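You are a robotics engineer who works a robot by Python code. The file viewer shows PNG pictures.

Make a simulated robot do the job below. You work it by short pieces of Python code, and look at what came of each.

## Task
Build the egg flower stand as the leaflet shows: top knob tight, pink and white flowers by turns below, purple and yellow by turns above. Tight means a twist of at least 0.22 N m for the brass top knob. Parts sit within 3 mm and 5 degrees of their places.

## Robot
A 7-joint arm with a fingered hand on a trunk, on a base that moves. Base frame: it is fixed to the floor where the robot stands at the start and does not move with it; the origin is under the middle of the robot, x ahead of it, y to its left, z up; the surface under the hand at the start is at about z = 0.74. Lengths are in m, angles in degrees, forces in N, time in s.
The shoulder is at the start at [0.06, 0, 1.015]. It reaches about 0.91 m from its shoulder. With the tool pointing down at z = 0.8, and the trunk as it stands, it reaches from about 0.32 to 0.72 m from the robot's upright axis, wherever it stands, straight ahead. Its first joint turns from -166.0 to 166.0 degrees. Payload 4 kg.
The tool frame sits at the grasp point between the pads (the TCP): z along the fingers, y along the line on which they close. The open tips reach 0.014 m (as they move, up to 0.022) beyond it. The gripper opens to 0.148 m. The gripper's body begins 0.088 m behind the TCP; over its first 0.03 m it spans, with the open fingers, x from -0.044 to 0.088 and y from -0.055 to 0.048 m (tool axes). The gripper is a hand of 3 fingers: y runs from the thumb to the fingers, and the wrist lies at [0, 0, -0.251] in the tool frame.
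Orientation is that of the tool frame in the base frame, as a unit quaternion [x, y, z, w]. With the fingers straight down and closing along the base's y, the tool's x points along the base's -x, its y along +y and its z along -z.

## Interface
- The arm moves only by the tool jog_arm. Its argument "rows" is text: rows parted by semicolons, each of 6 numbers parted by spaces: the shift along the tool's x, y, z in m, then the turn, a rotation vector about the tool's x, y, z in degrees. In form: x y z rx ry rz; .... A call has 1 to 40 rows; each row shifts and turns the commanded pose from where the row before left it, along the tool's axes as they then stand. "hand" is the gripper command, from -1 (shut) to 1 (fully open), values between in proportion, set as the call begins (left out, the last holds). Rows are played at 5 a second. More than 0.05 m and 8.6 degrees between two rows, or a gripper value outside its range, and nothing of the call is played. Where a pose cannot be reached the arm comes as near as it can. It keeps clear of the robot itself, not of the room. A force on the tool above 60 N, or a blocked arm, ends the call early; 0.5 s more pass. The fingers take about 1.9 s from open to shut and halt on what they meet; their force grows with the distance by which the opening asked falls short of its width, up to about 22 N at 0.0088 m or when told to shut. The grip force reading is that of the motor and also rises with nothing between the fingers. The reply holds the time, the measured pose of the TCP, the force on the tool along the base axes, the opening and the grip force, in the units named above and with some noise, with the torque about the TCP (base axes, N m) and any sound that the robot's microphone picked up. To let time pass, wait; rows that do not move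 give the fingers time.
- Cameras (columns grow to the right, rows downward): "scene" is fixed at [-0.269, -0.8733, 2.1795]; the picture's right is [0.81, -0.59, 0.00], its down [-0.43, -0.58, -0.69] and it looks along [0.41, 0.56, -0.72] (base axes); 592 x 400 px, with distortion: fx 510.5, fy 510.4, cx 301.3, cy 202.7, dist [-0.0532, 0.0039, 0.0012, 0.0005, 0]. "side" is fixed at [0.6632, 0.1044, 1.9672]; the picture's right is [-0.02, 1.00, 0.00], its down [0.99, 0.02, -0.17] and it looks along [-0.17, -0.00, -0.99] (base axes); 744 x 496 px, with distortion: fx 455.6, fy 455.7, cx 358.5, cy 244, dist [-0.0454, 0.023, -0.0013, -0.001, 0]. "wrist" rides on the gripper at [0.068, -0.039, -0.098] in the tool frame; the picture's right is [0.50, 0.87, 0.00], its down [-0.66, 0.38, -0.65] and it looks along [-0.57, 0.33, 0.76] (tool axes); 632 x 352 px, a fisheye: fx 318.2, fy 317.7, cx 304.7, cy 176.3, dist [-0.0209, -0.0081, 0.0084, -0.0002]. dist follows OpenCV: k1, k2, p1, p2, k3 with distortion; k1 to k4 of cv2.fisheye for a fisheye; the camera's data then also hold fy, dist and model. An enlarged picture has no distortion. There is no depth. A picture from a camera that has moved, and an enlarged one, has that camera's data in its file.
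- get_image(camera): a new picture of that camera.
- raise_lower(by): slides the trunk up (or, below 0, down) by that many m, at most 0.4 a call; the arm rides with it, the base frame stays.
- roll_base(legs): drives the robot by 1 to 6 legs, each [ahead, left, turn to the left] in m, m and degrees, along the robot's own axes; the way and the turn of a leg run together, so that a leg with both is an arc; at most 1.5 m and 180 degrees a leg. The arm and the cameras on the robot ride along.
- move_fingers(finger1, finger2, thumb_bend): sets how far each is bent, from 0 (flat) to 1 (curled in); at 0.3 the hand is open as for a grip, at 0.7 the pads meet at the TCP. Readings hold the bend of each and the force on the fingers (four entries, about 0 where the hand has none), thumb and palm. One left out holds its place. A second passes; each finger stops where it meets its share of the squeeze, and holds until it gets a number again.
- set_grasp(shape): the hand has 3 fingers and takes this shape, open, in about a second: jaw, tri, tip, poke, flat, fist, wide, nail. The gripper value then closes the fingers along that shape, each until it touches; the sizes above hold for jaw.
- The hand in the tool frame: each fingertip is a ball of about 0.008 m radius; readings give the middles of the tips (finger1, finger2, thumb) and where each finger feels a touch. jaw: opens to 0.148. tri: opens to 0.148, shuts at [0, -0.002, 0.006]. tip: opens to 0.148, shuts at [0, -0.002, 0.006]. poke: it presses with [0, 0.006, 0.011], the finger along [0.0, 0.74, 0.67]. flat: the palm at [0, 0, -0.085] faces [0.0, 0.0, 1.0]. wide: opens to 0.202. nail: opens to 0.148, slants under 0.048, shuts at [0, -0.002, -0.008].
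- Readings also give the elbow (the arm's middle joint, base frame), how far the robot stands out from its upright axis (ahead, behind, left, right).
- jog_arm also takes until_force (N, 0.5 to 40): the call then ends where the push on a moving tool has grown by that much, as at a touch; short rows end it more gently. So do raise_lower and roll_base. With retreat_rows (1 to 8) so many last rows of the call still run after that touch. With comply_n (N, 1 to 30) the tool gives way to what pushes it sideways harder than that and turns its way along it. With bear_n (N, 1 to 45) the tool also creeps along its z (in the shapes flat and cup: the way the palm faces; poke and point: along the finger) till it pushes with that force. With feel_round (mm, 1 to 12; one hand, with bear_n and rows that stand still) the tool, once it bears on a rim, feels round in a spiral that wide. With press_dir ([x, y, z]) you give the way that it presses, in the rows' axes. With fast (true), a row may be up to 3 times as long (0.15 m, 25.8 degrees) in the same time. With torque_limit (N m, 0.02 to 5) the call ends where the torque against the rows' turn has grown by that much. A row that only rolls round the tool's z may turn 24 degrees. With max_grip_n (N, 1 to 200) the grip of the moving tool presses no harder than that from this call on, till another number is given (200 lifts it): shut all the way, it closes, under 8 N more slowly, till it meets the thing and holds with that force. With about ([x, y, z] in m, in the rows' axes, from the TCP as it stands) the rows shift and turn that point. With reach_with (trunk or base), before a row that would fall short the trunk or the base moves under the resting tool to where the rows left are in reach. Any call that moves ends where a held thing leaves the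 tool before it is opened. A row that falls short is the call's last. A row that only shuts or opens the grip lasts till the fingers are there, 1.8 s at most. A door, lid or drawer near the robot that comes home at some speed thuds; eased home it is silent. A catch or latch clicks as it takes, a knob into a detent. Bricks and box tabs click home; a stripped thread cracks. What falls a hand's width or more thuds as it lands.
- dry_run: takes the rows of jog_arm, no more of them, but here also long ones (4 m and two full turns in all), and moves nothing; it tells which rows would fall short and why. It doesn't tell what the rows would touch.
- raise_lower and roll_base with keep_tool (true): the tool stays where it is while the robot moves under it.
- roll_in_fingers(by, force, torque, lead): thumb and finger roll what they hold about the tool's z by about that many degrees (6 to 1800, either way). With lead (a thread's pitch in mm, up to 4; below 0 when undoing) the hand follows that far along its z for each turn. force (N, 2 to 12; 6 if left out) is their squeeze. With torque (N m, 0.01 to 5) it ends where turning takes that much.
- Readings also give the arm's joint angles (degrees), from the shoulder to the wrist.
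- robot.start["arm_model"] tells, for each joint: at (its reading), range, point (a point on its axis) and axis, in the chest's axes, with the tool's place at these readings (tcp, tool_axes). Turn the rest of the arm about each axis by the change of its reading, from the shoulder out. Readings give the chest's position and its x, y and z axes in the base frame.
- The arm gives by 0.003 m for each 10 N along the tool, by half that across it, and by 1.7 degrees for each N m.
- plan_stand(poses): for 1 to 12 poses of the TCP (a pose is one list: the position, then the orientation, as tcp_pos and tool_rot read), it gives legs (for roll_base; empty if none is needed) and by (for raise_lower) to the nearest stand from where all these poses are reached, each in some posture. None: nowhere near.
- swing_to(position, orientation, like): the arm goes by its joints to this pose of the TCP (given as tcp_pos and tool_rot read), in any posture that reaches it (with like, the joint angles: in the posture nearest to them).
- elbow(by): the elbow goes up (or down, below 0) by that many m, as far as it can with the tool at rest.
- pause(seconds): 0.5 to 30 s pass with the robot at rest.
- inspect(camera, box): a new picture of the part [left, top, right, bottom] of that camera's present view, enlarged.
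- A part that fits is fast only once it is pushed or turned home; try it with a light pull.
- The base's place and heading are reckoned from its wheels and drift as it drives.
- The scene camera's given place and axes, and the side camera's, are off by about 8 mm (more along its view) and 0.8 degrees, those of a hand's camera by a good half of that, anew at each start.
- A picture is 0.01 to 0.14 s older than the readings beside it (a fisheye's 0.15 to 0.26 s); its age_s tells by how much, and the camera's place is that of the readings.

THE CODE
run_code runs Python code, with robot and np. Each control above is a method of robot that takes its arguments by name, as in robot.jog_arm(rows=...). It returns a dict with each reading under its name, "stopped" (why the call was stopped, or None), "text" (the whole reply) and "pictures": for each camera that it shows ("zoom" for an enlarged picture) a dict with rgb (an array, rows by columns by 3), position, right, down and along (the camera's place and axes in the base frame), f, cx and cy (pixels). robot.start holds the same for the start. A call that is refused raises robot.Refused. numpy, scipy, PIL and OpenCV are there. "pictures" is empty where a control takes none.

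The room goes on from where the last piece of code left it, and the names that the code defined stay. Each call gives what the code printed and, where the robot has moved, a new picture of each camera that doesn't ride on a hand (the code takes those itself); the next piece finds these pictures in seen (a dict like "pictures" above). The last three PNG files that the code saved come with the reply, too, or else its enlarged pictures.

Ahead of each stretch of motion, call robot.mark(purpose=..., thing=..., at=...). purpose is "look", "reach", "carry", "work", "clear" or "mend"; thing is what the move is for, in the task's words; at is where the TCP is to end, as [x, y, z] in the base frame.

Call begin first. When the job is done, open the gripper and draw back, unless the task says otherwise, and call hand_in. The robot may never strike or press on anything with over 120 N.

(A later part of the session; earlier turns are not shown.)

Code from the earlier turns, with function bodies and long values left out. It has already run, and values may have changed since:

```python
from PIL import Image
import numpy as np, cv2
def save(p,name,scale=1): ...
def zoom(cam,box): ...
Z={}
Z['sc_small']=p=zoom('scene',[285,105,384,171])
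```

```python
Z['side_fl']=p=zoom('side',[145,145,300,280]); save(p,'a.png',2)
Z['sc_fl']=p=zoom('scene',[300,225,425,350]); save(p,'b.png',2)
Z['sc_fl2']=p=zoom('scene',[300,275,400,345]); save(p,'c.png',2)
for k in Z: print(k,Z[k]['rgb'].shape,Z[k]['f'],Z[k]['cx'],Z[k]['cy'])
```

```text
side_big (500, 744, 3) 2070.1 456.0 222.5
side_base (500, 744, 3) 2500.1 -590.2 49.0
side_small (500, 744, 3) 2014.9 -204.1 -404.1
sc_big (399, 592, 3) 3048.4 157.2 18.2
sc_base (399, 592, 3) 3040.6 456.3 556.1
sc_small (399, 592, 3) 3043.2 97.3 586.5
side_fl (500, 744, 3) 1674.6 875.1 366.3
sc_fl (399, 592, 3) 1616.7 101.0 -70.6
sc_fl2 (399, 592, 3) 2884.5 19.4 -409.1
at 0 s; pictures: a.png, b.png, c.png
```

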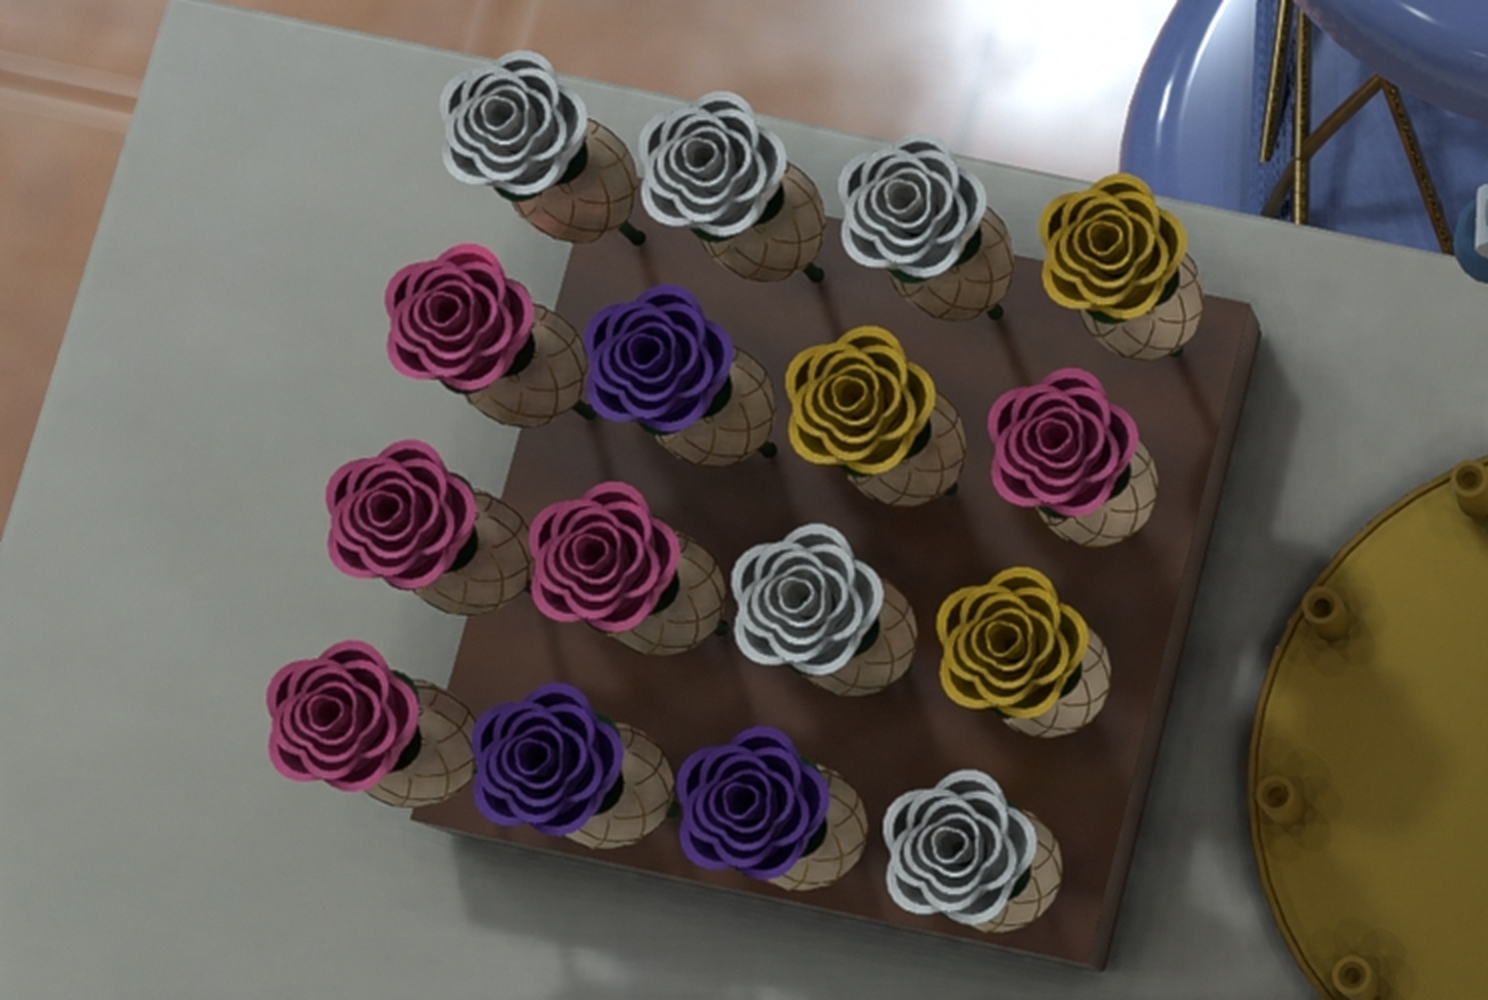

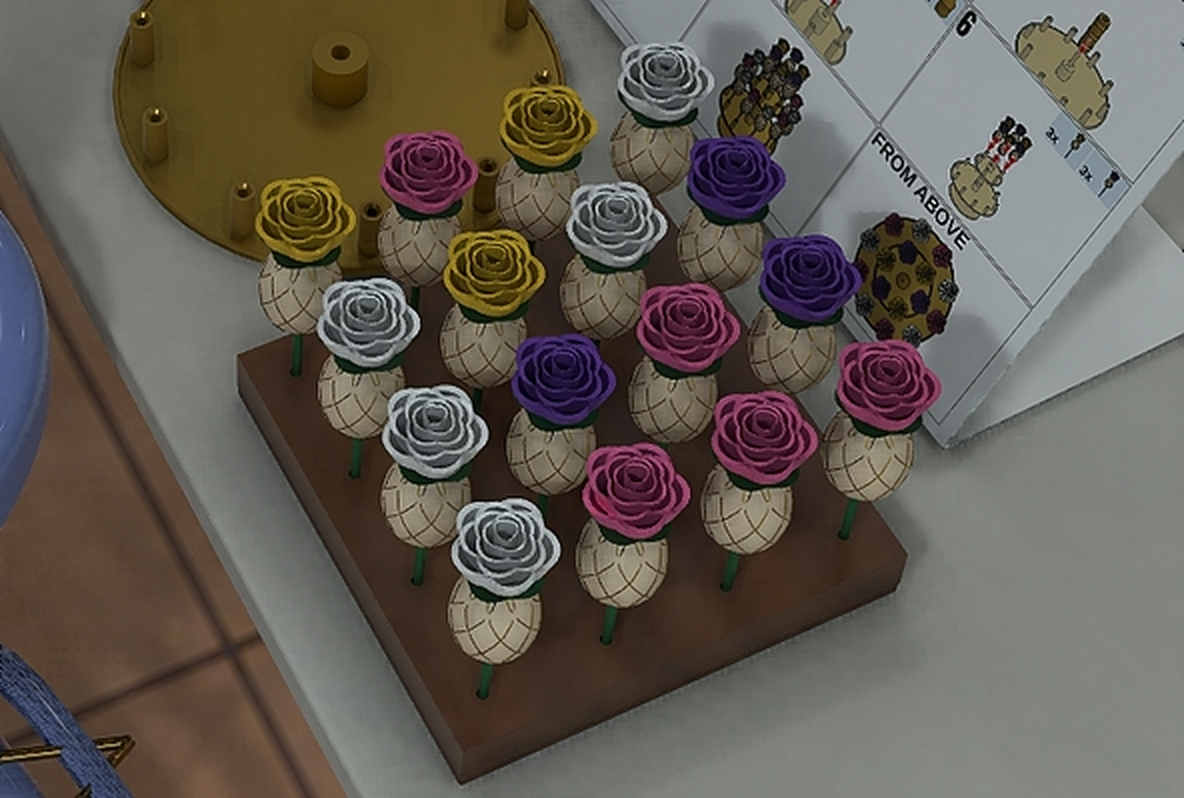

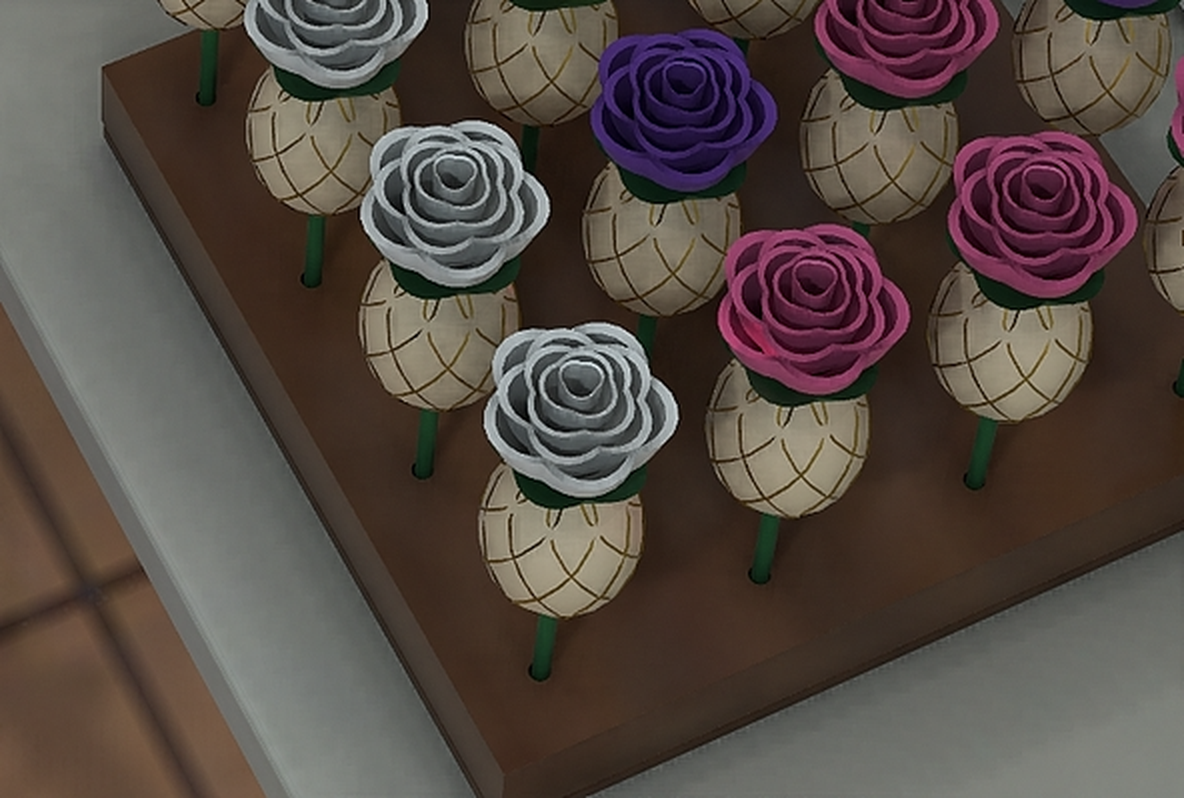

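```python
Z['sc_hand']=p=zoom('scene',[240,115,340,190]); save(p,'a.png',2)
Z['side_hand']=p=zoom('side',[300,140,424,225]); save(p,'b.png',2)
from scipy.spatial.transform import Rotation as Rot
from scipy.optimize import least_squares
def camR(p):
    R=np.array([p['right'],p['down'],p['along']],float).T
    u,s,vt=np.linalg.svd(R); return u@vt
def ray_cam(p,uv):
    u,v=uv
    if p.get('model')=='fisheye':
        K=np.array([[p['f'],0,p['cx']],[0,p['fy'],p['cy']],[0,0,1.]])
        xd=np.array([(u-p['cx'])/p['f'],(v-p['cy'])/p['fy']]); td=np.linalg.norm(xd); th=td
        k=p['dist']
        for _ in range(20): th=td/(1+k[0]*th**2+k[1]*th**4+k[2]*th**6+k[3]*th**8)
        d=np.r_[xd/max(td,1e-9)*np.sin(th),np.cos(th)]
    elif 'dist' in p:
        K=np.array([[p['f'],0,p['cx']],[0,p['fy'],p['cy']],[0,0,1.]])
        x=cv2.undistortPoints(np.array([[[u,v]]],float),K,np.array(p['dist'],float))[0,0]; d=np.r_[x,1]
    else: d=np.array([(u-p['cx'])/p['f'],(v-p['cy'])/p['f'],1.])
    return d/np.linalg.norm(d)
def s2(uv,s=2): return ((uv[0]+.5)/s-.5,(uv[1]+.5)/s-.5)
def tri(rays):
    A=np.zeros((3,3));b=np.zeros(3)
    for o,d in rays:
        M=np.eye(3)-np.outer(d,d);A+=M;b+=M@o
    X=np.linalg.solve(A,b)
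    return X,[np.linalg.norm(np.cross(X-o,d)) for o,d in rays]
def ray0(p,uv): return np.array(p['position'],float),camR(p)@ray_cam(p,uv)
M={}
sb=[(565,130),(804,106),(1013,225),(1111,442),(1061,680),(878,843),(632,869),(420,744),(325,522),(380,288)]
cb=[(391,660),(226,520),(200,336),(315,183),(521,111),(745,142),(912,267),(956,448),(852,612),(633,699)]
for i in range(10): M['B%d'%i]=[('side_big',sb[i]),('sc_big',cb[i])]
M['Bhub']=[('side_big',(720,484)),('sc_big',(574,402))]
ss=[(1114,737),(983,907),(771,864),(692,651),(823,485),(1032,527)]
cs=[(544,196),(706,202),(786,293),(702,380),(535,375),(458,280)]
for i in range(6): M['S%d'%i]=[('side_small',ss[i]),('sc_small',cs[i])]
M['Shub']=[('side_small',(900,692)),('sc_small',(621,294))]
M['spacer']=[('side_small',(414,589)),('sc_small',(818,431))]
M['knob']=[('side_small',(986,171)),('sc_small',(262,375))]
M['collar']=[('side_base',(745,482)),('sc_base',(466,404))]
sf=[[(1105,237),(903,196),(703,155),(501,114)],[(1055,436),(850,395),(647,352),(445,310)],[(1003,637),(798,596),(592,551),(386,509)],[(951,846),(743,799),(535,755),(327,711)]]
cf=[[(307,203),(369,305),(436,413),(506,529)],[(430,155),(495,254),(564,361),(637,473)],[(549,109),(617,207),(689,310),(764,420)],[(665,64),(736,160),(810,261),(889,369)]]
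for i in range(4):
    for j in range(4): M['F%d%d'%(i,j)]=[('side_fl',sf[i][j]),('sc_fl',cf[i][j])]
M['blkA']=[('side_fl',(1251,305)),('sc_fl',(238,355))]
M['h00']=[('side_fl',(1178,352)),('sc_fl',(296,372))]
M['h01']=[('side_fl',(996,312)),('sc_fl',(355,474))]
M['h02']=[('side_fl',(816,274)),('sc_fl',(418,581))]
M['h03']=[('side_fl',(637,237)),('sc_fl',(484,694))]
for k,v in M.items():
    X,e=tri([ray0(Z[n],s2(uv)) for n,uv in v]); print(k,X.round(4),np.round(e,4))
```

```text
B0 [ 0.3768 -0.0077  0.7935] [0.0089 0.0089]
B1 [0.3686 0.0619 0.7941] [0.0087 0.0087]
B2 [0.4032 0.1233 0.7954] [0.0084 0.0084]
B3 [0.4667 0.1521 0.7968] [0.0084 0.0084]
B4 [0.5356 0.1384 0.7972] [0.0085 0.0085]
B5 [0.5829 0.0871 0.7974] [0.0088 0.0088]
B6 [0.5915 0.0176 0.7965] [0.0092 0.0092]
B7 [ 0.557  -0.0437  0.7947] [0.0093 0.0093]
B8 [ 0.4935 -0.073   0.7945] [0.009 0.009]
B9 [ 0.4243 -0.0598  0.793 ] [0.0086 0.0086]
Bhub [0.4799 0.0398 0.7904] [0.0088 0.0088]
S0 [0.8919 0.5178 0.8105] [0.008 0.008]
S1 [0.937  0.4799 0.8105] [0.0085 0.0085]
S2 [0.9276 0.4232 0.8085] [0.0088 0.0088]
S3 [0.8725 0.4037 0.8075] [0.0087 0.0087]
S4 [0.8277 0.4418 0.8066] [0.0082 0.0082]
S5 [0.8372 0.4984 0.8092] [0.0078 0.0078]
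Shub [0.8825 0.4613 0.8052] [0.0084 0.0084]
spacer [0.8507 0.319  0.8505] [0.009 0.009]
knob [0.7407 0.4867 0.819 ] [0.0074 0.0074]
collar [0.5554 0.532  0.839 ] [0.0068 0.0068]
F00 [ 0.333  -0.116   0.9287] [0.0096 0.0096]
F01 [ 0.32   -0.1818  0.9287] [0.0093 0.0093]
F02 [ 0.3072 -0.2477  0.9285] [0.0095 0.0095]
F03 [ 0.2939 -0.3144  0.9282] [0.0092 0.0092]
F10 [ 0.3994 -0.1287  0.9292] [0.0095 0.0095]
F11 [ 0.3867 -0.1947  0.9295] [0.0091 0.0091]
F12 [ 0.3733 -0.261   0.9288] [0.0092 0.0092]
F13 [ 0.3602 -0.3271  0.9285] [0.0092 0.0092]
F20 [ 0.465  -0.1416  0.9299] [0.0094 0.0094]
F21 [ 0.4525 -0.2075  0.9288] [0.0093 0.0093]
F22 [ 0.4391 -0.2739  0.9292] [0.0095 0.0095]
F23 [ 0.426  -0.3404  0.9288] [0.009 0.009]
F30 [ 0.5314 -0.1541  0.9295] [0.0089 0.0089]
F31 [ 0.518  -0.2206  0.9295] [0.0095 0.0095]
F32 [ 0.5049 -0.2869  0.9292] [0.0094 0.0094]
F33 [ 0.4917 -0.3539  0.9287] [0.0094 0.0094]
blkA [ 0.3123 -0.09    0.7888] [0.0092 0.0092]
h00 [ 0.3303 -0.116   0.7883] [0.0093 0.0093]
h01 [ 0.3165 -0.1831  0.7889] [0.0094 0.0094]
h02 [ 0.3034 -0.2498  0.7891] [0.0096 0.0096]
h03 [ 0.2903 -0.3164  0.7889] [0.0097 0.0097]
at 0 s; pictures: a.png, b.png
```

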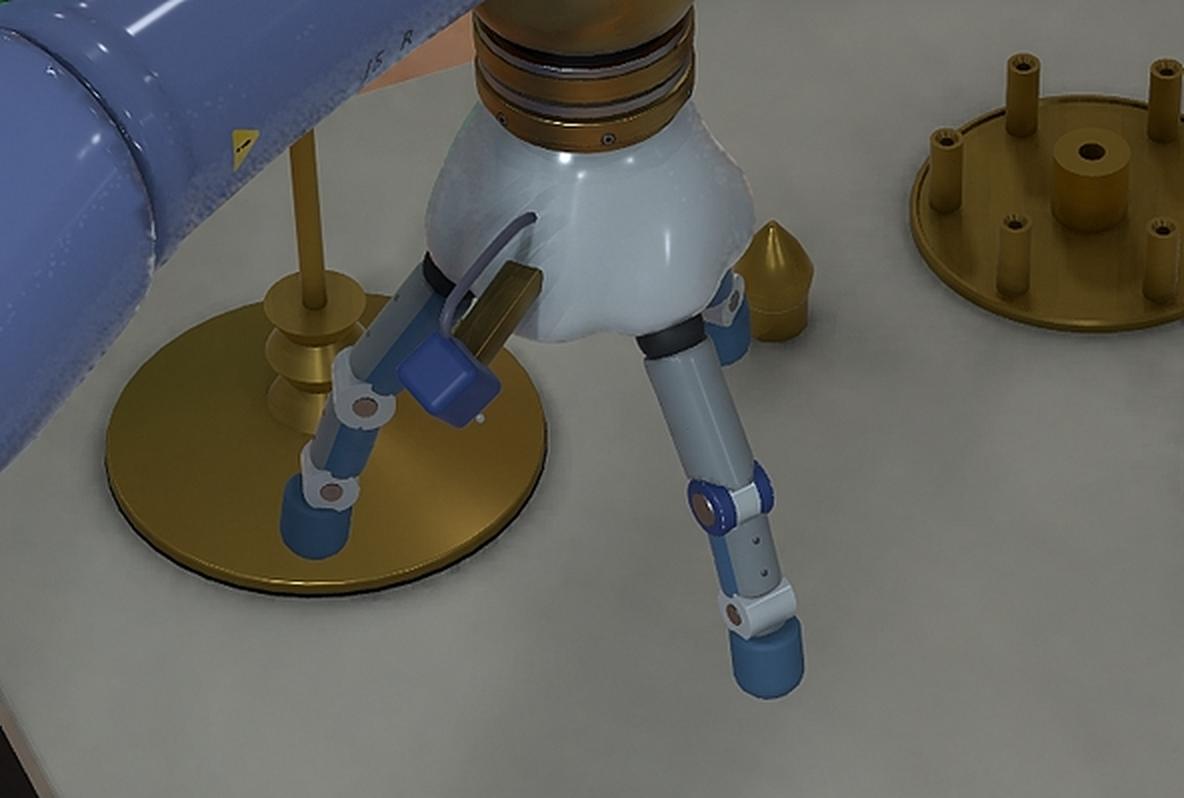

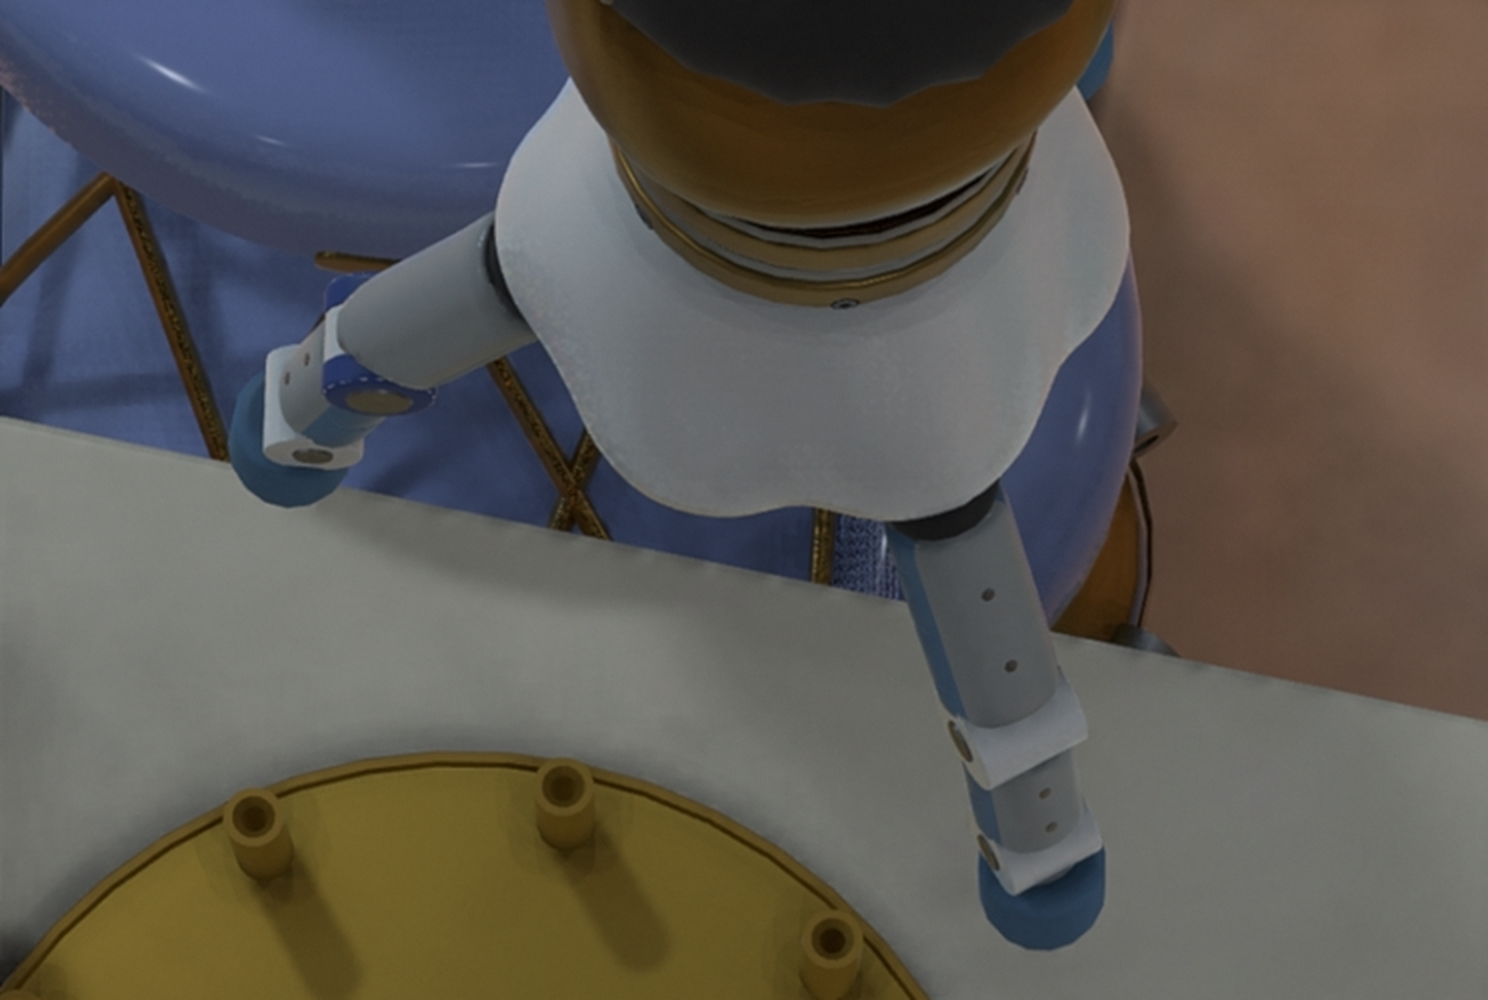

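```python
Z['w0_big']=p=zoom('wrist',[145,0,335,115]); save(p,'a.png',2); print({k:v for k,v in p.items() if k!='rgb'},p['rgb'].shape)
Z['w0_small']=p=zoom('wrist',[265,205,405,290]); save(p,'b.png',2); print({k:v for k,v in p.items() if k!='rgb'})
Z['w0_base']=p=zoom('wrist',[370,140,540,300]); save(p,'c.png',2); print({k:v for k,v in p.items() if k!='rgb'})
```

```text
{'position': array([0.311 , 0.0755, 1.2147]), 'right': array([-0.4991,  0.8665, -0.0011]), 'down': array([0.6552, 0.3782, 0.654 ]), 'along': array([ 0.5671,  0.3257, -0.7565]), 'f': 850.6, 'cx': 540.3, 'cy': 697.9, 'age_s': 0.177} (632, 632, 3)
{'position': array([0.311 , 0.0755, 1.2147]), 'right': array([-0.4991,  0.8665, -0.0011]), 'down': array([0.6552, 0.3782, 0.654 ]), 'along': array([ 0.5671,  0.3257, -0.7565]), 'f': 1330.8, 'cx': 174.6, 'cy': -4.1, 'age_s': 0.177}
{'position': array([0.311 , 0.0755, 1.2147]), 'right': array([-0.4991,  0.8665, -0.0011]), 'down': array([0.6552, 0.3782, 0.654 ]), 'along': array([ 0.5671,  0.3257, -0.7565]), 'f': 793.0, 'cx': -165.9, 'cy': 163.2, 'age_s': 0.177}
at 0 s; pictures: a.png, b.png, c.png
```

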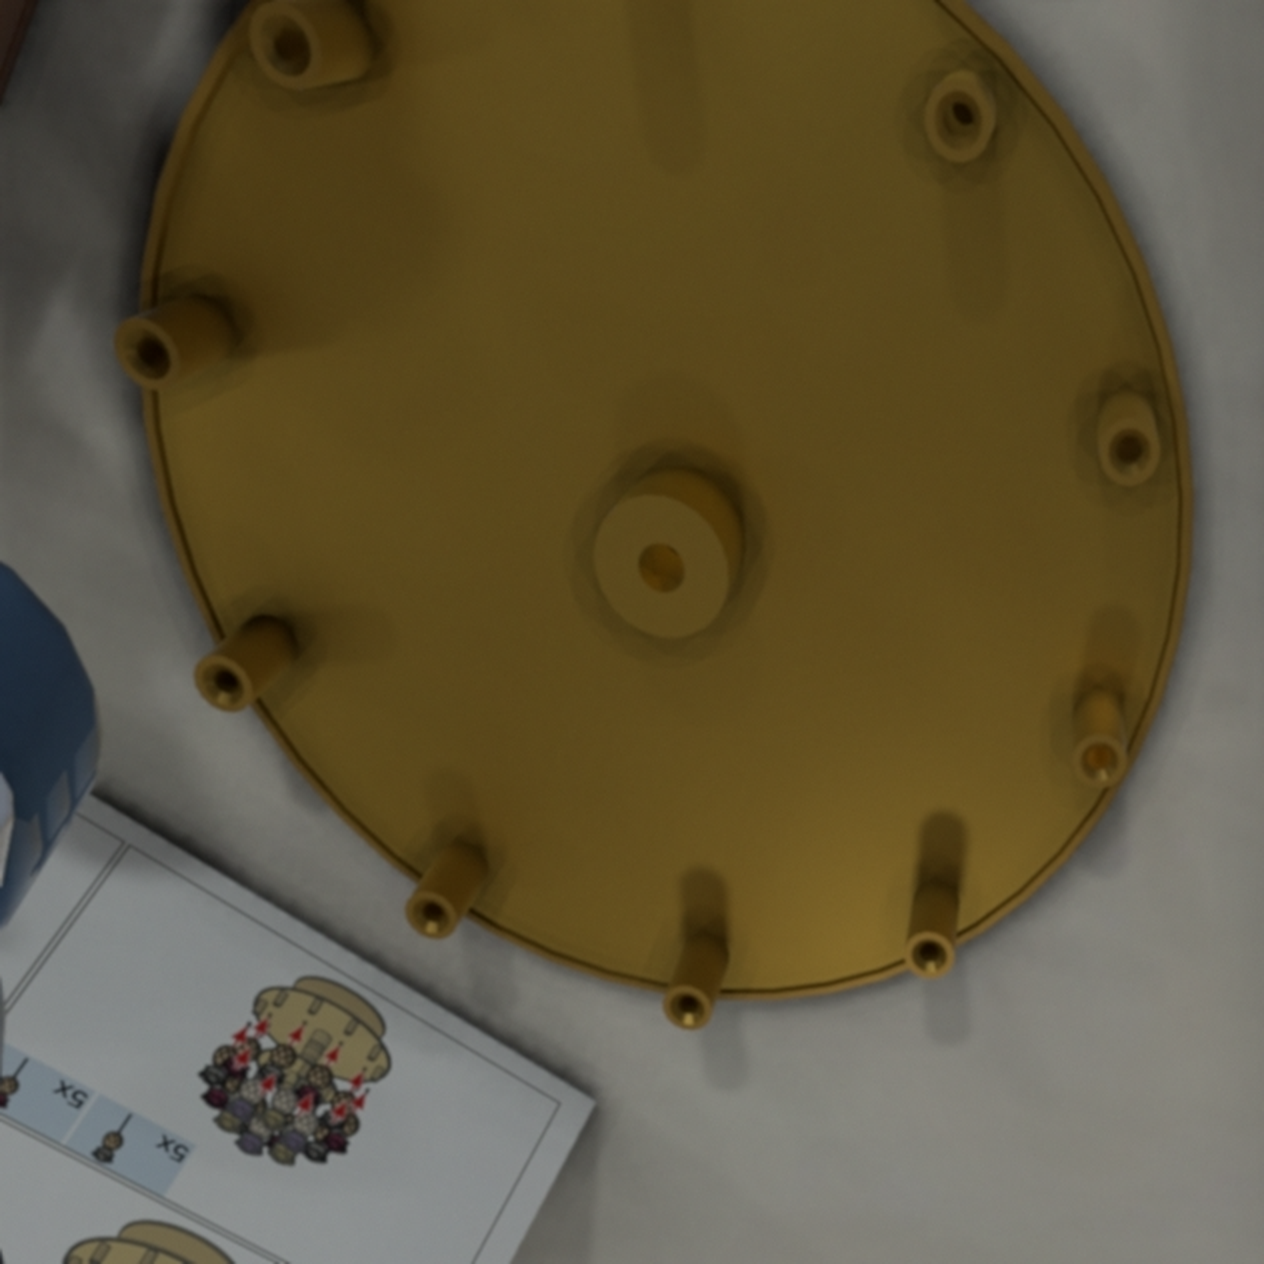

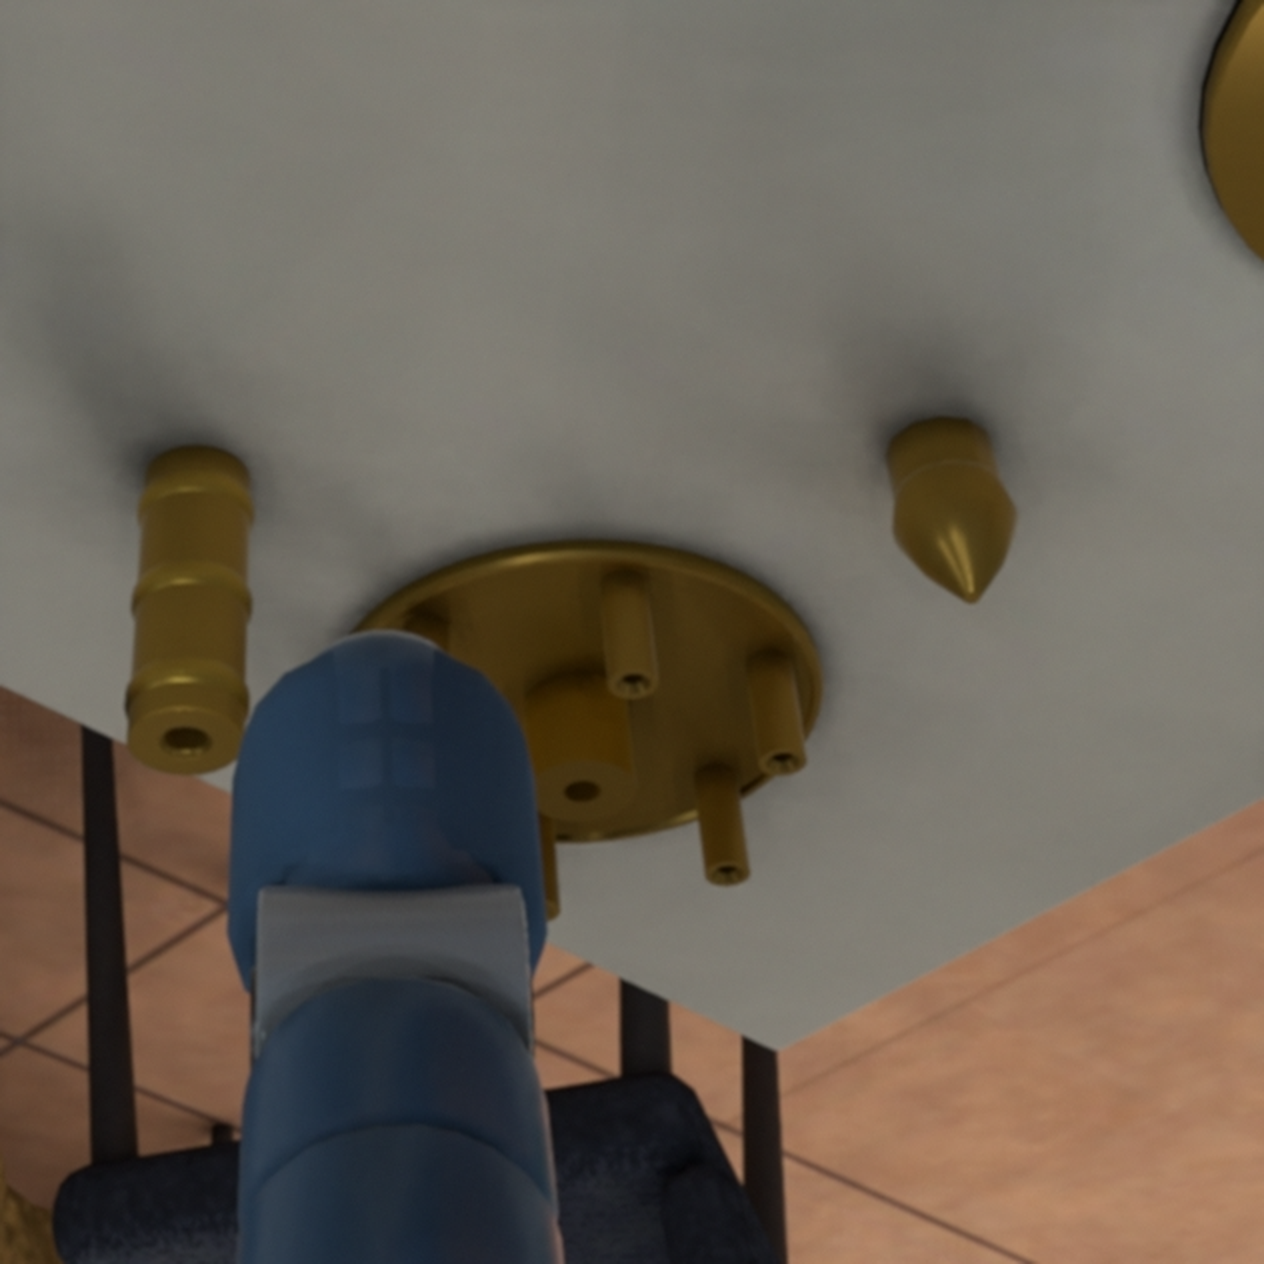

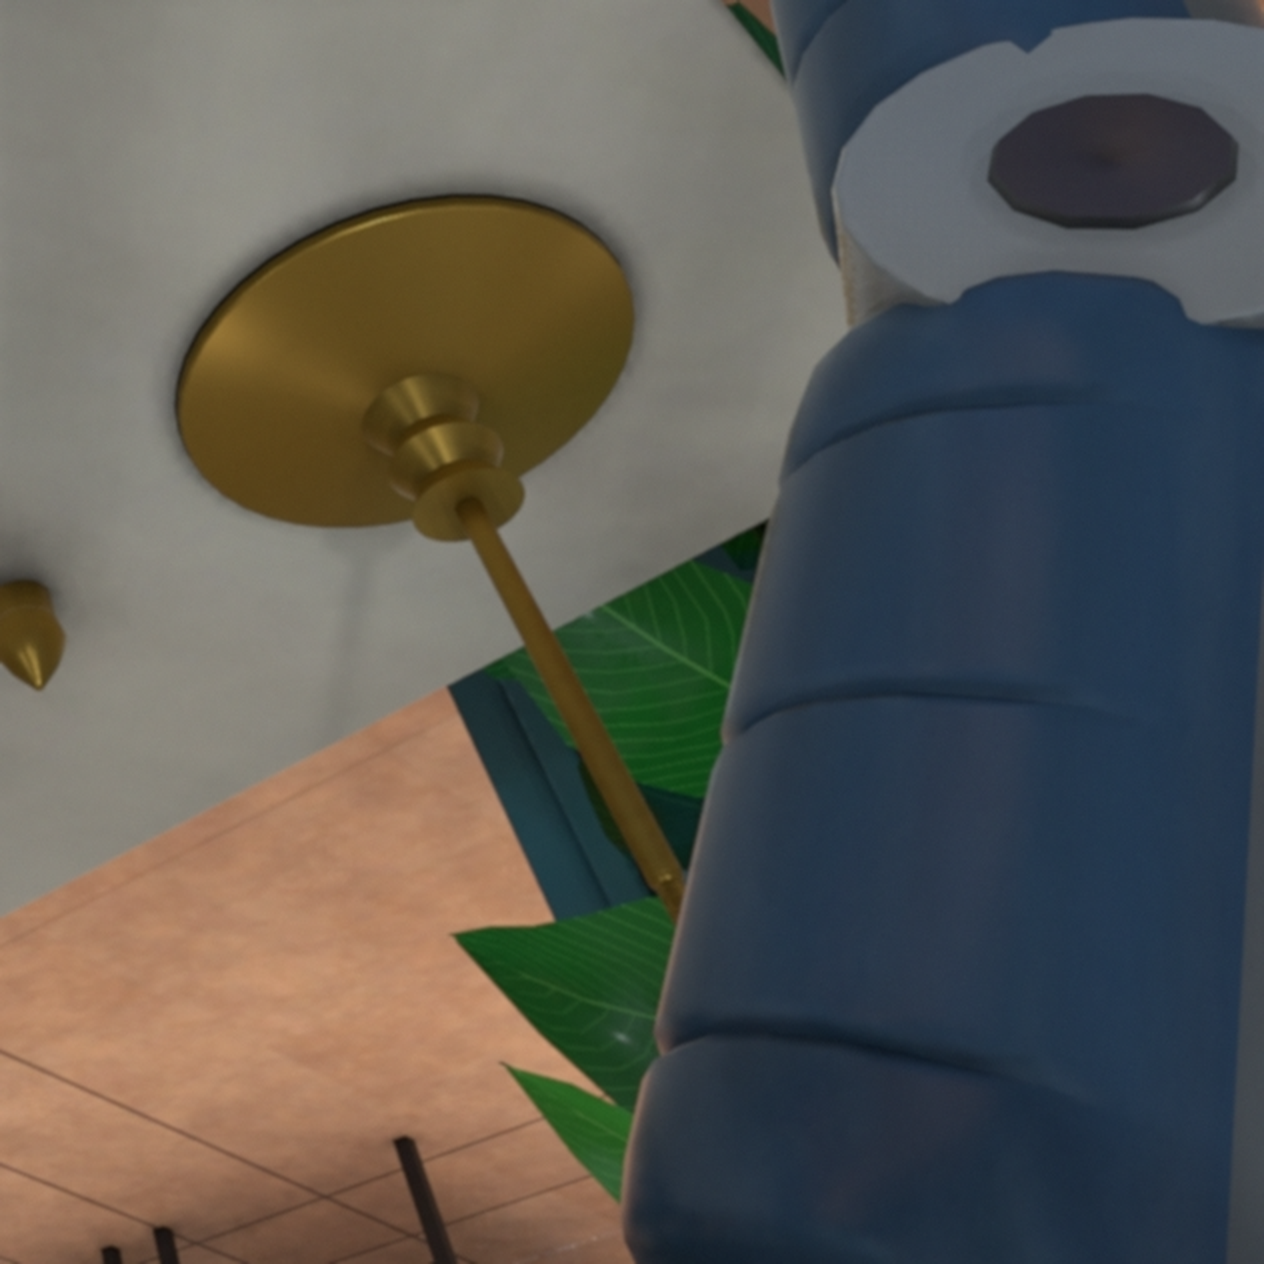

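```python
for i in range(4):
    r=robot.get_image(camera='wrist'); print(r.keys(), r['pictures']['wrist']['position'], r['pictures']['wrist']['along'])
wb={9:(288,46),8:(148,352),7:(223,682),6:(430,912),5:(688,1006),4:(930,954),3:(1100,760),2:(1129,450),1:(960,118)}
for i,uv in wb.items(): M['B%d'%i].append(('w0_big',uv))
M['Bhub'].append(('w0_big',(661,567)))
M['spacer'].append(('w0_small',(185,739))); M['Shub'].append(('w0_small',(582,790))); M['knob']+= [('w0_small',(970,600)),('w0_base',(38,688))]
M['S4'].append(('w0_small',(633,684)));M['S5'].append(('w0_small',(783,761)));M['S0'].append(('w0_small',(726,873)))
M['collar'].append(('w0_base',(468,504)))
def kind(n): return 'side' if n.startswith('side') else 'scene' if n.startswith('sc') else 'wrist'
st=robot.start
T0=np.array(st['tcp_pos']);R0=Rot.from_quat(st['tool_rot']).as_matrix()
tips=np.array(st['fingertips'])@R0.T+T0
KN=[('sc_hand',(768,662),tips[2],.0015),('sc_hand',(316,522),tips[0],.0015),('side_hand',(289,448),tips[2],.0015),('side_hand',(1043,888),tips[1],.0015)]
LEVEL=[['B%d'%i for i in range(10)],['S%d'%i for i in range(6)]+['B0'],['F%d%d'%(i,j) for i in range(4) for j in range(4)],['Bhub','Shub'],['h00','h01','h02','h03','blkA']]
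def pose(p,k,c):
    # corrected camera pose; c: 6-vector in camera axes
    R=camR(p); return np.array(p['position'])+R@c[:3], R@Rot.from_rotvec(c[3:]).as_matrix()
def BA():
    names=list(M); X0=[tri([ray0(Z[n],s2(uv)) for n,uv in M[k]])[0] for k in names]
    obs=[(i,n,ray_cam(Z[n],s2(uv))) for i,k in enumerate(names) for n,uv in M[k]]
    pics=list({n for _,n,_ in obs}|{k[0] for k in KN})
    def f(x,verbose=False):
        C={'side':x[0:6],'scene':x[6:12],'wrist':x[12:18]}; X=x[18:].reshape(-1,3); res=[]
        P={n:pose(Z[n],0,C[kind(n)]) for n in pics}
        for i,n,d in obs:
            o,R=P[n]; v=R.T@(X[i]-o); e=(v[:2]/v[2]-d[:2]/d[2])*Z[n]['f']/0.6; res+=list(e)
            if verbose and np.abs(e).max()>1.5: print(names[i],n,e.round(1))
        for n,uv,Y,s in KN:
            o,R=P[n]; v=R.T@(Y-o); d=ray_cam(Z[n],s2(uv)); e=(v[:2]-d[:2]/d[2]*v[2])/s; res+=list(e)
            if verbose: print('known',n,(e*s).round(4))
        for L in LEVEL:
            z=np.array([X[names.index(k)][2] for k in L]); res+=list((z-z.mean())/0.0005)
        for k in ('side','scene'): res+=list(C[k]/np.array([.005,.005,.01,.009,.009,.009]))
        res+=list(C['wrist']/np.array([.003,.003,.005,.005,.005,.005]))
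        return np.array(res)
    s=least_squares(f,np.r_[np.zeros(18),np.ravel(X0)],x_scale=0.001)
    f(s.x,True); cov=np.linalg.inv(s.jac.T@s.jac); sd=np.sqrt(np.diag(cov))
    print('cost',s.cost,len(s.fun)-len(s.x))
    C={'side':s.x[0:6],'scene':s.x[6:12],'wrist':s.x[12:18]}
    for k in C: print(k,(C[k][:3]*1000).round(1),np.degrees(C[k][3:]).round(2))
    return C,{k:s.x[18+3*i:21+3*i] for i,k in enumerate(names)},{k:sd[18+3*i:21+3*i] for i,k in enumerate(names)}
C,PT,SD=BA()
for k in PT: print(k,PT[k].round(4),(SD[k]*1000).round(1))
```

```text
dict_keys(['stopped', 'text', 'taken', 'pictures']) [0.311  0.0755 1.2147] [ 0.5671  0.3257 -0.7565]
dict_keys(['stopped', 'text', 'taken', 'pictures']) [0.311  0.0755 1.2147] [ 0.5671  0.3257 -0.7565]
dict_keys(['stopped', 'text', 'taken', 'pictures']) [0.311  0.0755 1.2147] [ 0.5671  0.3257 -0.7565]
dict_keys(['stopped', 'text', 'taken', 'pictures']) [0.311  0.0755 1.2147] [ 0.5671  0.3257 -0.7565]
B9 side_big [ 1.7 -0.2]
known sc_hand [-0.0002 -0.0013]
known sc_hand [0.002  0.0013]
known side_hand [ 0.0023 -0.0009]
known side_hand [-0.0011 -0.0009]
cost 34.90552980119623 126
side [-3.4 -5.5  8.2] [ 0.12  0.29 -0.46]
scene [-9.1 -4.7  5.4] [-0.56 -0.59  0.05]
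wrist [-2.2  1.5  3.6] [ 0.32  0.54 -0.05]
B0 [ 3.593e-01 -5.000e-04  7.771e-01] [1.1 1.2 2.3]
B1 [0.3503 0.0696 0.777 ] [1.  1.1 2.3]
B2 [0.3846 0.1315 0.7772] [1.  1.2 2.3]
B3 [0.4486 0.1615 0.7773] [1.1 1.2 2.3]
B4 [0.5181 0.1482 0.7771] [1.3 1.2 2.3]
B5 [0.5662 0.0967 0.7773] [1.4 1.2 2.3]
B6 [0.5751 0.0264 0.7773] [1.5 1.3 2.3]
B7 [ 0.541  -0.0355  0.7771] [1.4 1.3 2.3]
B8 [ 0.4772 -0.0654  0.7773] [1.3 1.3 2.3]
B9 [ 0.4078 -0.0521  0.7766] [1.1 1.3 2.3]
Bhub [0.4629 0.048  0.7727] [1.2 1.1 2.4]
S0 [0.8796 0.5396 0.7771] [3.1 3.  2.4]
S1 [0.9254 0.5013 0.7772] [3.3 2.9 2.4]
S2 [0.9154 0.4425 0.7772] [3.2 2.7 2.4]
S3 [0.8592 0.4218 0.7773] [2.9 2.5 2.4]
S4 [0.8134 0.4602 0.7772] [2.7 2.6 2.4]
S5 [0.8235 0.519  0.7772] [2.9 2.8 2.4]
Shub [0.8697 0.4814 0.7729] [3.  2.8 2.4]
spacer [0.8368 0.3345 0.8236] [2.7 2.1 2.2]
knob [0.7251 0.5052 0.7895] [2.4 2.6 2.3]
collar [0.5363 0.5491 0.8124] [1.9 2.6 2.3]
F00 [ 0.3169 -0.11    0.9157] [1.1 1.4 1.9]
F01 [ 0.3046 -0.1761  0.9158] [1.3 1.6 1.9]
F02 [ 0.2924 -0.242   0.9159] [1.4 1.9 1.9]
F03 [ 0.2799 -0.3087  0.9158] [1.6 2.2 1.9]
F10 [ 0.3837 -0.1223  0.9157] [1.1 1.4 1.9]
F11 [ 0.3717 -0.1885  0.9159] [1.2 1.7 1.9]
F12 [ 0.359  -0.2549  0.9158] [1.4 1.9 1.9]
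F13 [ 0.3466 -0.321   0.9158] [1.5 2.2 1.9]
F20 [ 0.4498 -0.1348  0.9158] [1.2 1.5 1.9]
F21 [ 0.4379 -0.2008  0.9156] [1.3 1.7 1.9]
F22 [ 0.4251 -0.2672  0.9158] [1.4 2.  1.9]
F23 [ 0.4127 -0.3339  0.9158] [1.5 2.3 1.9]
F30 [ 0.5168 -0.1469  0.9156] [1.3 1.6 1.9]
F31 [ 0.5037 -0.2134  0.9157] [1.4 1.8 1.9]
F32 [ 0.4912 -0.2798  0.9157] [1.5 2.1 1.9]
F33 [ 0.4787 -0.3467  0.9156] [1.6 2.3 1.9]
blkA [ 0.2952 -0.0836  0.7737] [1.3 1.4 2.4]
h00 [ 0.3136 -0.1095  0.7736] [1.3 1.5 2.4]
h01 [ 0.3003 -0.1768  0.7739] [1.4 1.7 2.4]
h02 [ 0.2877 -0.2437  0.774 ] [1.5 2.  2.4]
h03 [ 0.2752 -0.3105  0.774 ] [1.7 2.2 2.5]
at 0 s; pictures: none, as the robot has not moved
```

```python
def cpose(p,k): return pose(p,0,C[k])
def rayc(p,k,uv):
    o,R=cpose(p,k); return o,R@ray_cam(p,uv)
def R2(n,uv): return rayc(Z[n],kind(n),s2(uv))
def onz(r,z): o,d=r; return o+d*(z-o[2])/d[2]
def onaxis(r,xy):
    # nearest approach of the ray to the upright line: height and signed side distance
    o,d=r; h=d[:2]; t=(np.array(xy[:2])-o[:2])@h/(h@h); P=o+t*d
    n=np.array([h[1],-h[0]])/np.linalg.norm(h); return round(P[2],4),round((P[:2]-xy[:2])@n,4)
def proj(p,k,X):
    o,R=cpose(p,k); v=(np.atleast_2d(X)-o)@R
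    if p.get('model')=='fisheye':
        r=np.hypot(v[:,0],v[:,1]); th=np.arctan2(r,v[:,2]); kk=p['dist']; td=th*(1+kk[0]*th**2+kk[1]*th**4+kk[2]*th**6+kk[3]*th**8)
        return np.c_[p['cx']+p['f']*td*v[:,0]/r,p['cy']+p['fy']*td*v[:,1]/r]
    if 'dist' in p:
        K=np.array([[p['f'],0,p['cx']],[0,p['fy'],p['cy']],[0,0,1.]])
        return cv2.projectPoints(v,np.zeros(3),np.zeros(3),K,np.array(p['dist'],float))[0][:,0]
    return np.c_[p['cx']+p['f']*v[:,0]/v[:,2],p['cy']+p['f']*v[:,1]/v[:,2]]
print('rod top',onaxis(R2('side_base',(1062,403)),PT['collar']),'thread start',onaxis(R2('side_base',(1035,408)),PT['collar']))
print('rod width',onaxis(R2('sc_base',(440,250)),PT['collar']),onaxis(R2('sc_base',(468,250)),PT['collar']))
print('collar w',onaxis(R2('sc_base',(409,404)),PT['collar']),onaxis(R2('sc_base',(524,404)),PT['collar']))
print('base w',onaxis(R2('sc_base',(231,570)),PT['collar']),onaxis(R2('sc_base',(728,560)),PT['collar']))
print('hub',[onaxis(R2('sc_big',uv),PT['Bhub']) for uv in [(522,402),(627,402),(558,402),(592,402),(522,465),(626,465)]])
print('hub hole', [onz(R2('side_big',uv),PT['Bhub'][2])-PT['Bhub'] for uv in [(701,484),(739,484),(666,484),(775,484)]])
print('tray rim',[np.linalg.norm((onz(R2('side_big',uv),0.745)-PT['Bhub'])[:2]) for uv in [(292,500),(1158,500),(725,80),(725,937)]])
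print('socket',[onz(R2('side_big',uv),0.777)-PT['B5'] for uv in [(855,843),(902,843),(862,843),(894,843),(868,845),(888,845)]])
print('socket bottom',onaxis(R2('sc_big',(519,185)),PT['B4']))
print('ring R',np.mean([np.linalg.norm((PT['B%d'%i]-PT['Bhub'])[:2]) for i in range(10)]),np.mean([np.linalg.norm((PT['S%d'%i]-PT['Shub'])[:2]) for i in range(6)]))
print('small rim',[np.linalg.norm((onz(R2('side_small',uv),0.745)-PT['Shub'])[:2]) for uv in [(607,670),(1124,670),(860,404),(870,945)]])
print('spacer',[onaxis(R2('sc_small',uv),PT['spacer']) for uv in [(776,431),(860,431),(799,431),(838,431),(770,500),(856,500),(764,530),(858,530),(762,612),(844,612)]])
print('knob',[onaxis(R2('sc_small',uv),PT['knob']) for uv in [(309,432),(303,460),(302,482),(290,400)]])
h=PT['h03']
print('egg',[onaxis(R2('sc_fl2',uv),h) for uv in [(479,525),(644,525),(552,618),(484,415),(679,415),(581,378),(535,640),(555,640)]])
# table corners
print('table',[onz(rayc(robot.start['pictures']['side'],'side',uv),0.739).round(3) for uv in [(146,145),(602,238),(573,469),(80,360)]])
print('leaflet bottom',onz(R2('w0_big',(596,1103)),0.741).round(3), onz(R2('sc_fl',(945,448)),0.741).round(3))
print('leaflet top', tri([rayc(robot.start['pictures']['side'],'side',(338,386)),rayc(robot.start['pictures']['scene'],'scene',(393,148))]), tri([rayc(robot.start['pictures']['side'],'side',(137,347)),rayc(robot.start['pictures']['scene'],'scene',(471,228))]))
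```

```text
rod top (np.float64(0.9759), np.float64(-0.0002)) thread start (np.float64(0.964), np.float64(-0.0005))
rod width (np.float64(0.8806), np.float64(-0.0043)) (np.float64(0.8798), np.float64(0.0051))
collar w (np.float64(0.8146), np.float64(-0.0193)) (np.float64(0.8109), np.float64(0.0203))
base w (np.float64(0.7486), np.float64(-0.0868)) (np.float64(0.7361), np.float64(0.0887))
hub [(np.float64(0.7716), np.float64(-0.0159)), (np.float64(0.7734), np.float64(0.0155)), (np.float64(0.772), np.float64(-0.0051)), (np.float64(0.7726), np.float64(0.0051)), (np.float64(0.7418), np.float64(-0.0154)), (np.float64(0.7437), np.float64(0.0161))]
hub hole [array([ 8.11894639e-05, -5.44370119e-03, -1.11022302e-16]), array([-1.82517293e-04,  5.58999780e-03, -1.11022302e-16]), array([ 3.24049756e-04, -1.56051677e-02, -1.11022302e-16]), array([-4.32373435e-04,  1.60441761e-02, -1.11022302e-16])]
tray rim [np.float64(0.1280639760440501), np.float64(0.12916963272103113), np.float64(0.12840835230185826), np.float64(0.12934573259567841)]
socket [array([ 0.00017467, -0.0067574 , -0.00026369]), array([-0.00013822,  0.0066461 , -0.00026369]), array([ 0.00012807, -0.00476125, -0.00026369]), array([-8.49593303e-05,  4.36451715e-03, -2.63685594e-04]), array([ 0.00065747, -0.00303618, -0.00026369]), array([ 0.00052436,  0.00266696, -0.00026369])]
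socket bottom (np.float64(0.7426), np.float64(-0.0001))
ring R 0.1143713546318478 0.05973854932525011
small rim [np.float64(0.0753746957138748), np.float64(0.07396592627565039), np.float64(0.07492618855806335), np.float64(0.07395097983153624)]
spacer [(np.float64(0.8224), np.float64(-0.0142)), (np.float64(0.8252), np.float64(0.0145)), (np.float64(0.8231), np.float64(-0.0063)), (np.float64(0.8244), np.float64(0.007)), (np.float64(0.7913), np.float64(-0.0144)), (np.float64(0.7942), np.float64(0.0153)), (np.float64(0.7775), np.float64(-0.0156)), (np.float64(0.7807), np.float64(0.017)), (np.float64(0.7394), np.float64(-0.014)), (np.float64(0.7424), np.float64(0.0148))]
knob [(np.float64(0.7634), np.float64(0.0165)), (np.float64(0.7502), np.float64(0.0145)), (np.float64(0.7399), np.float64(0.0141)), (np.float64(0.7781), np.float64(0.0097))]
egg [(np.float64(0.8466), np.float64(-0.0198)), (np.float64(0.858), np.float64(0.0224)), (np.float64(0.8035), np.float64(0.0016)), (np.float64(0.9005), np.float64(-0.0211)), (np.float64(0.9134), np.float64(0.0274)), (np.float64(0.9229), np.float64(0.0021)), (np.float64(0.7908), np.float64(-0.0022)), (np.float64(0.7923), np.float64(0.0031))]
table [array([ 0.174, -0.507,  0.739]), array([0.412, 0.778, 0.739]), array([1.016, 0.666, 0.739]), array([ 0.772, -0.622,  0.739])]
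leaflet bottom [0.633 0.086 0.741] [ 0.572 -0.328  0.741]
leaflet top (array([0.78431618, 0.0687175 , 0.99513448]), [np.float64(0.0009720648767932613), np.float64(0.0009720648767932451)]) (array([ 0.71692898, -0.34873481,  1.00305456]), [np.float64(0.0007610375153711879), np.float64(0.0007610375153710437)])
at 0 s; pictures: none, as the robot has not moved
```

```python
Z['sc_rob']=p=zoom('scene',[90,215,330,400]); save(p,'a.png',2)
Z['side_rob']=p=zoom('side',[240,0,460,215]); save(p,'b.png',2)
Z['side_plant']=p=zoom('side',[500,150,744,480]); save(p,'c.png',2)
```

```text
at 0 s; pictures: a.png, b.png, c.png
```

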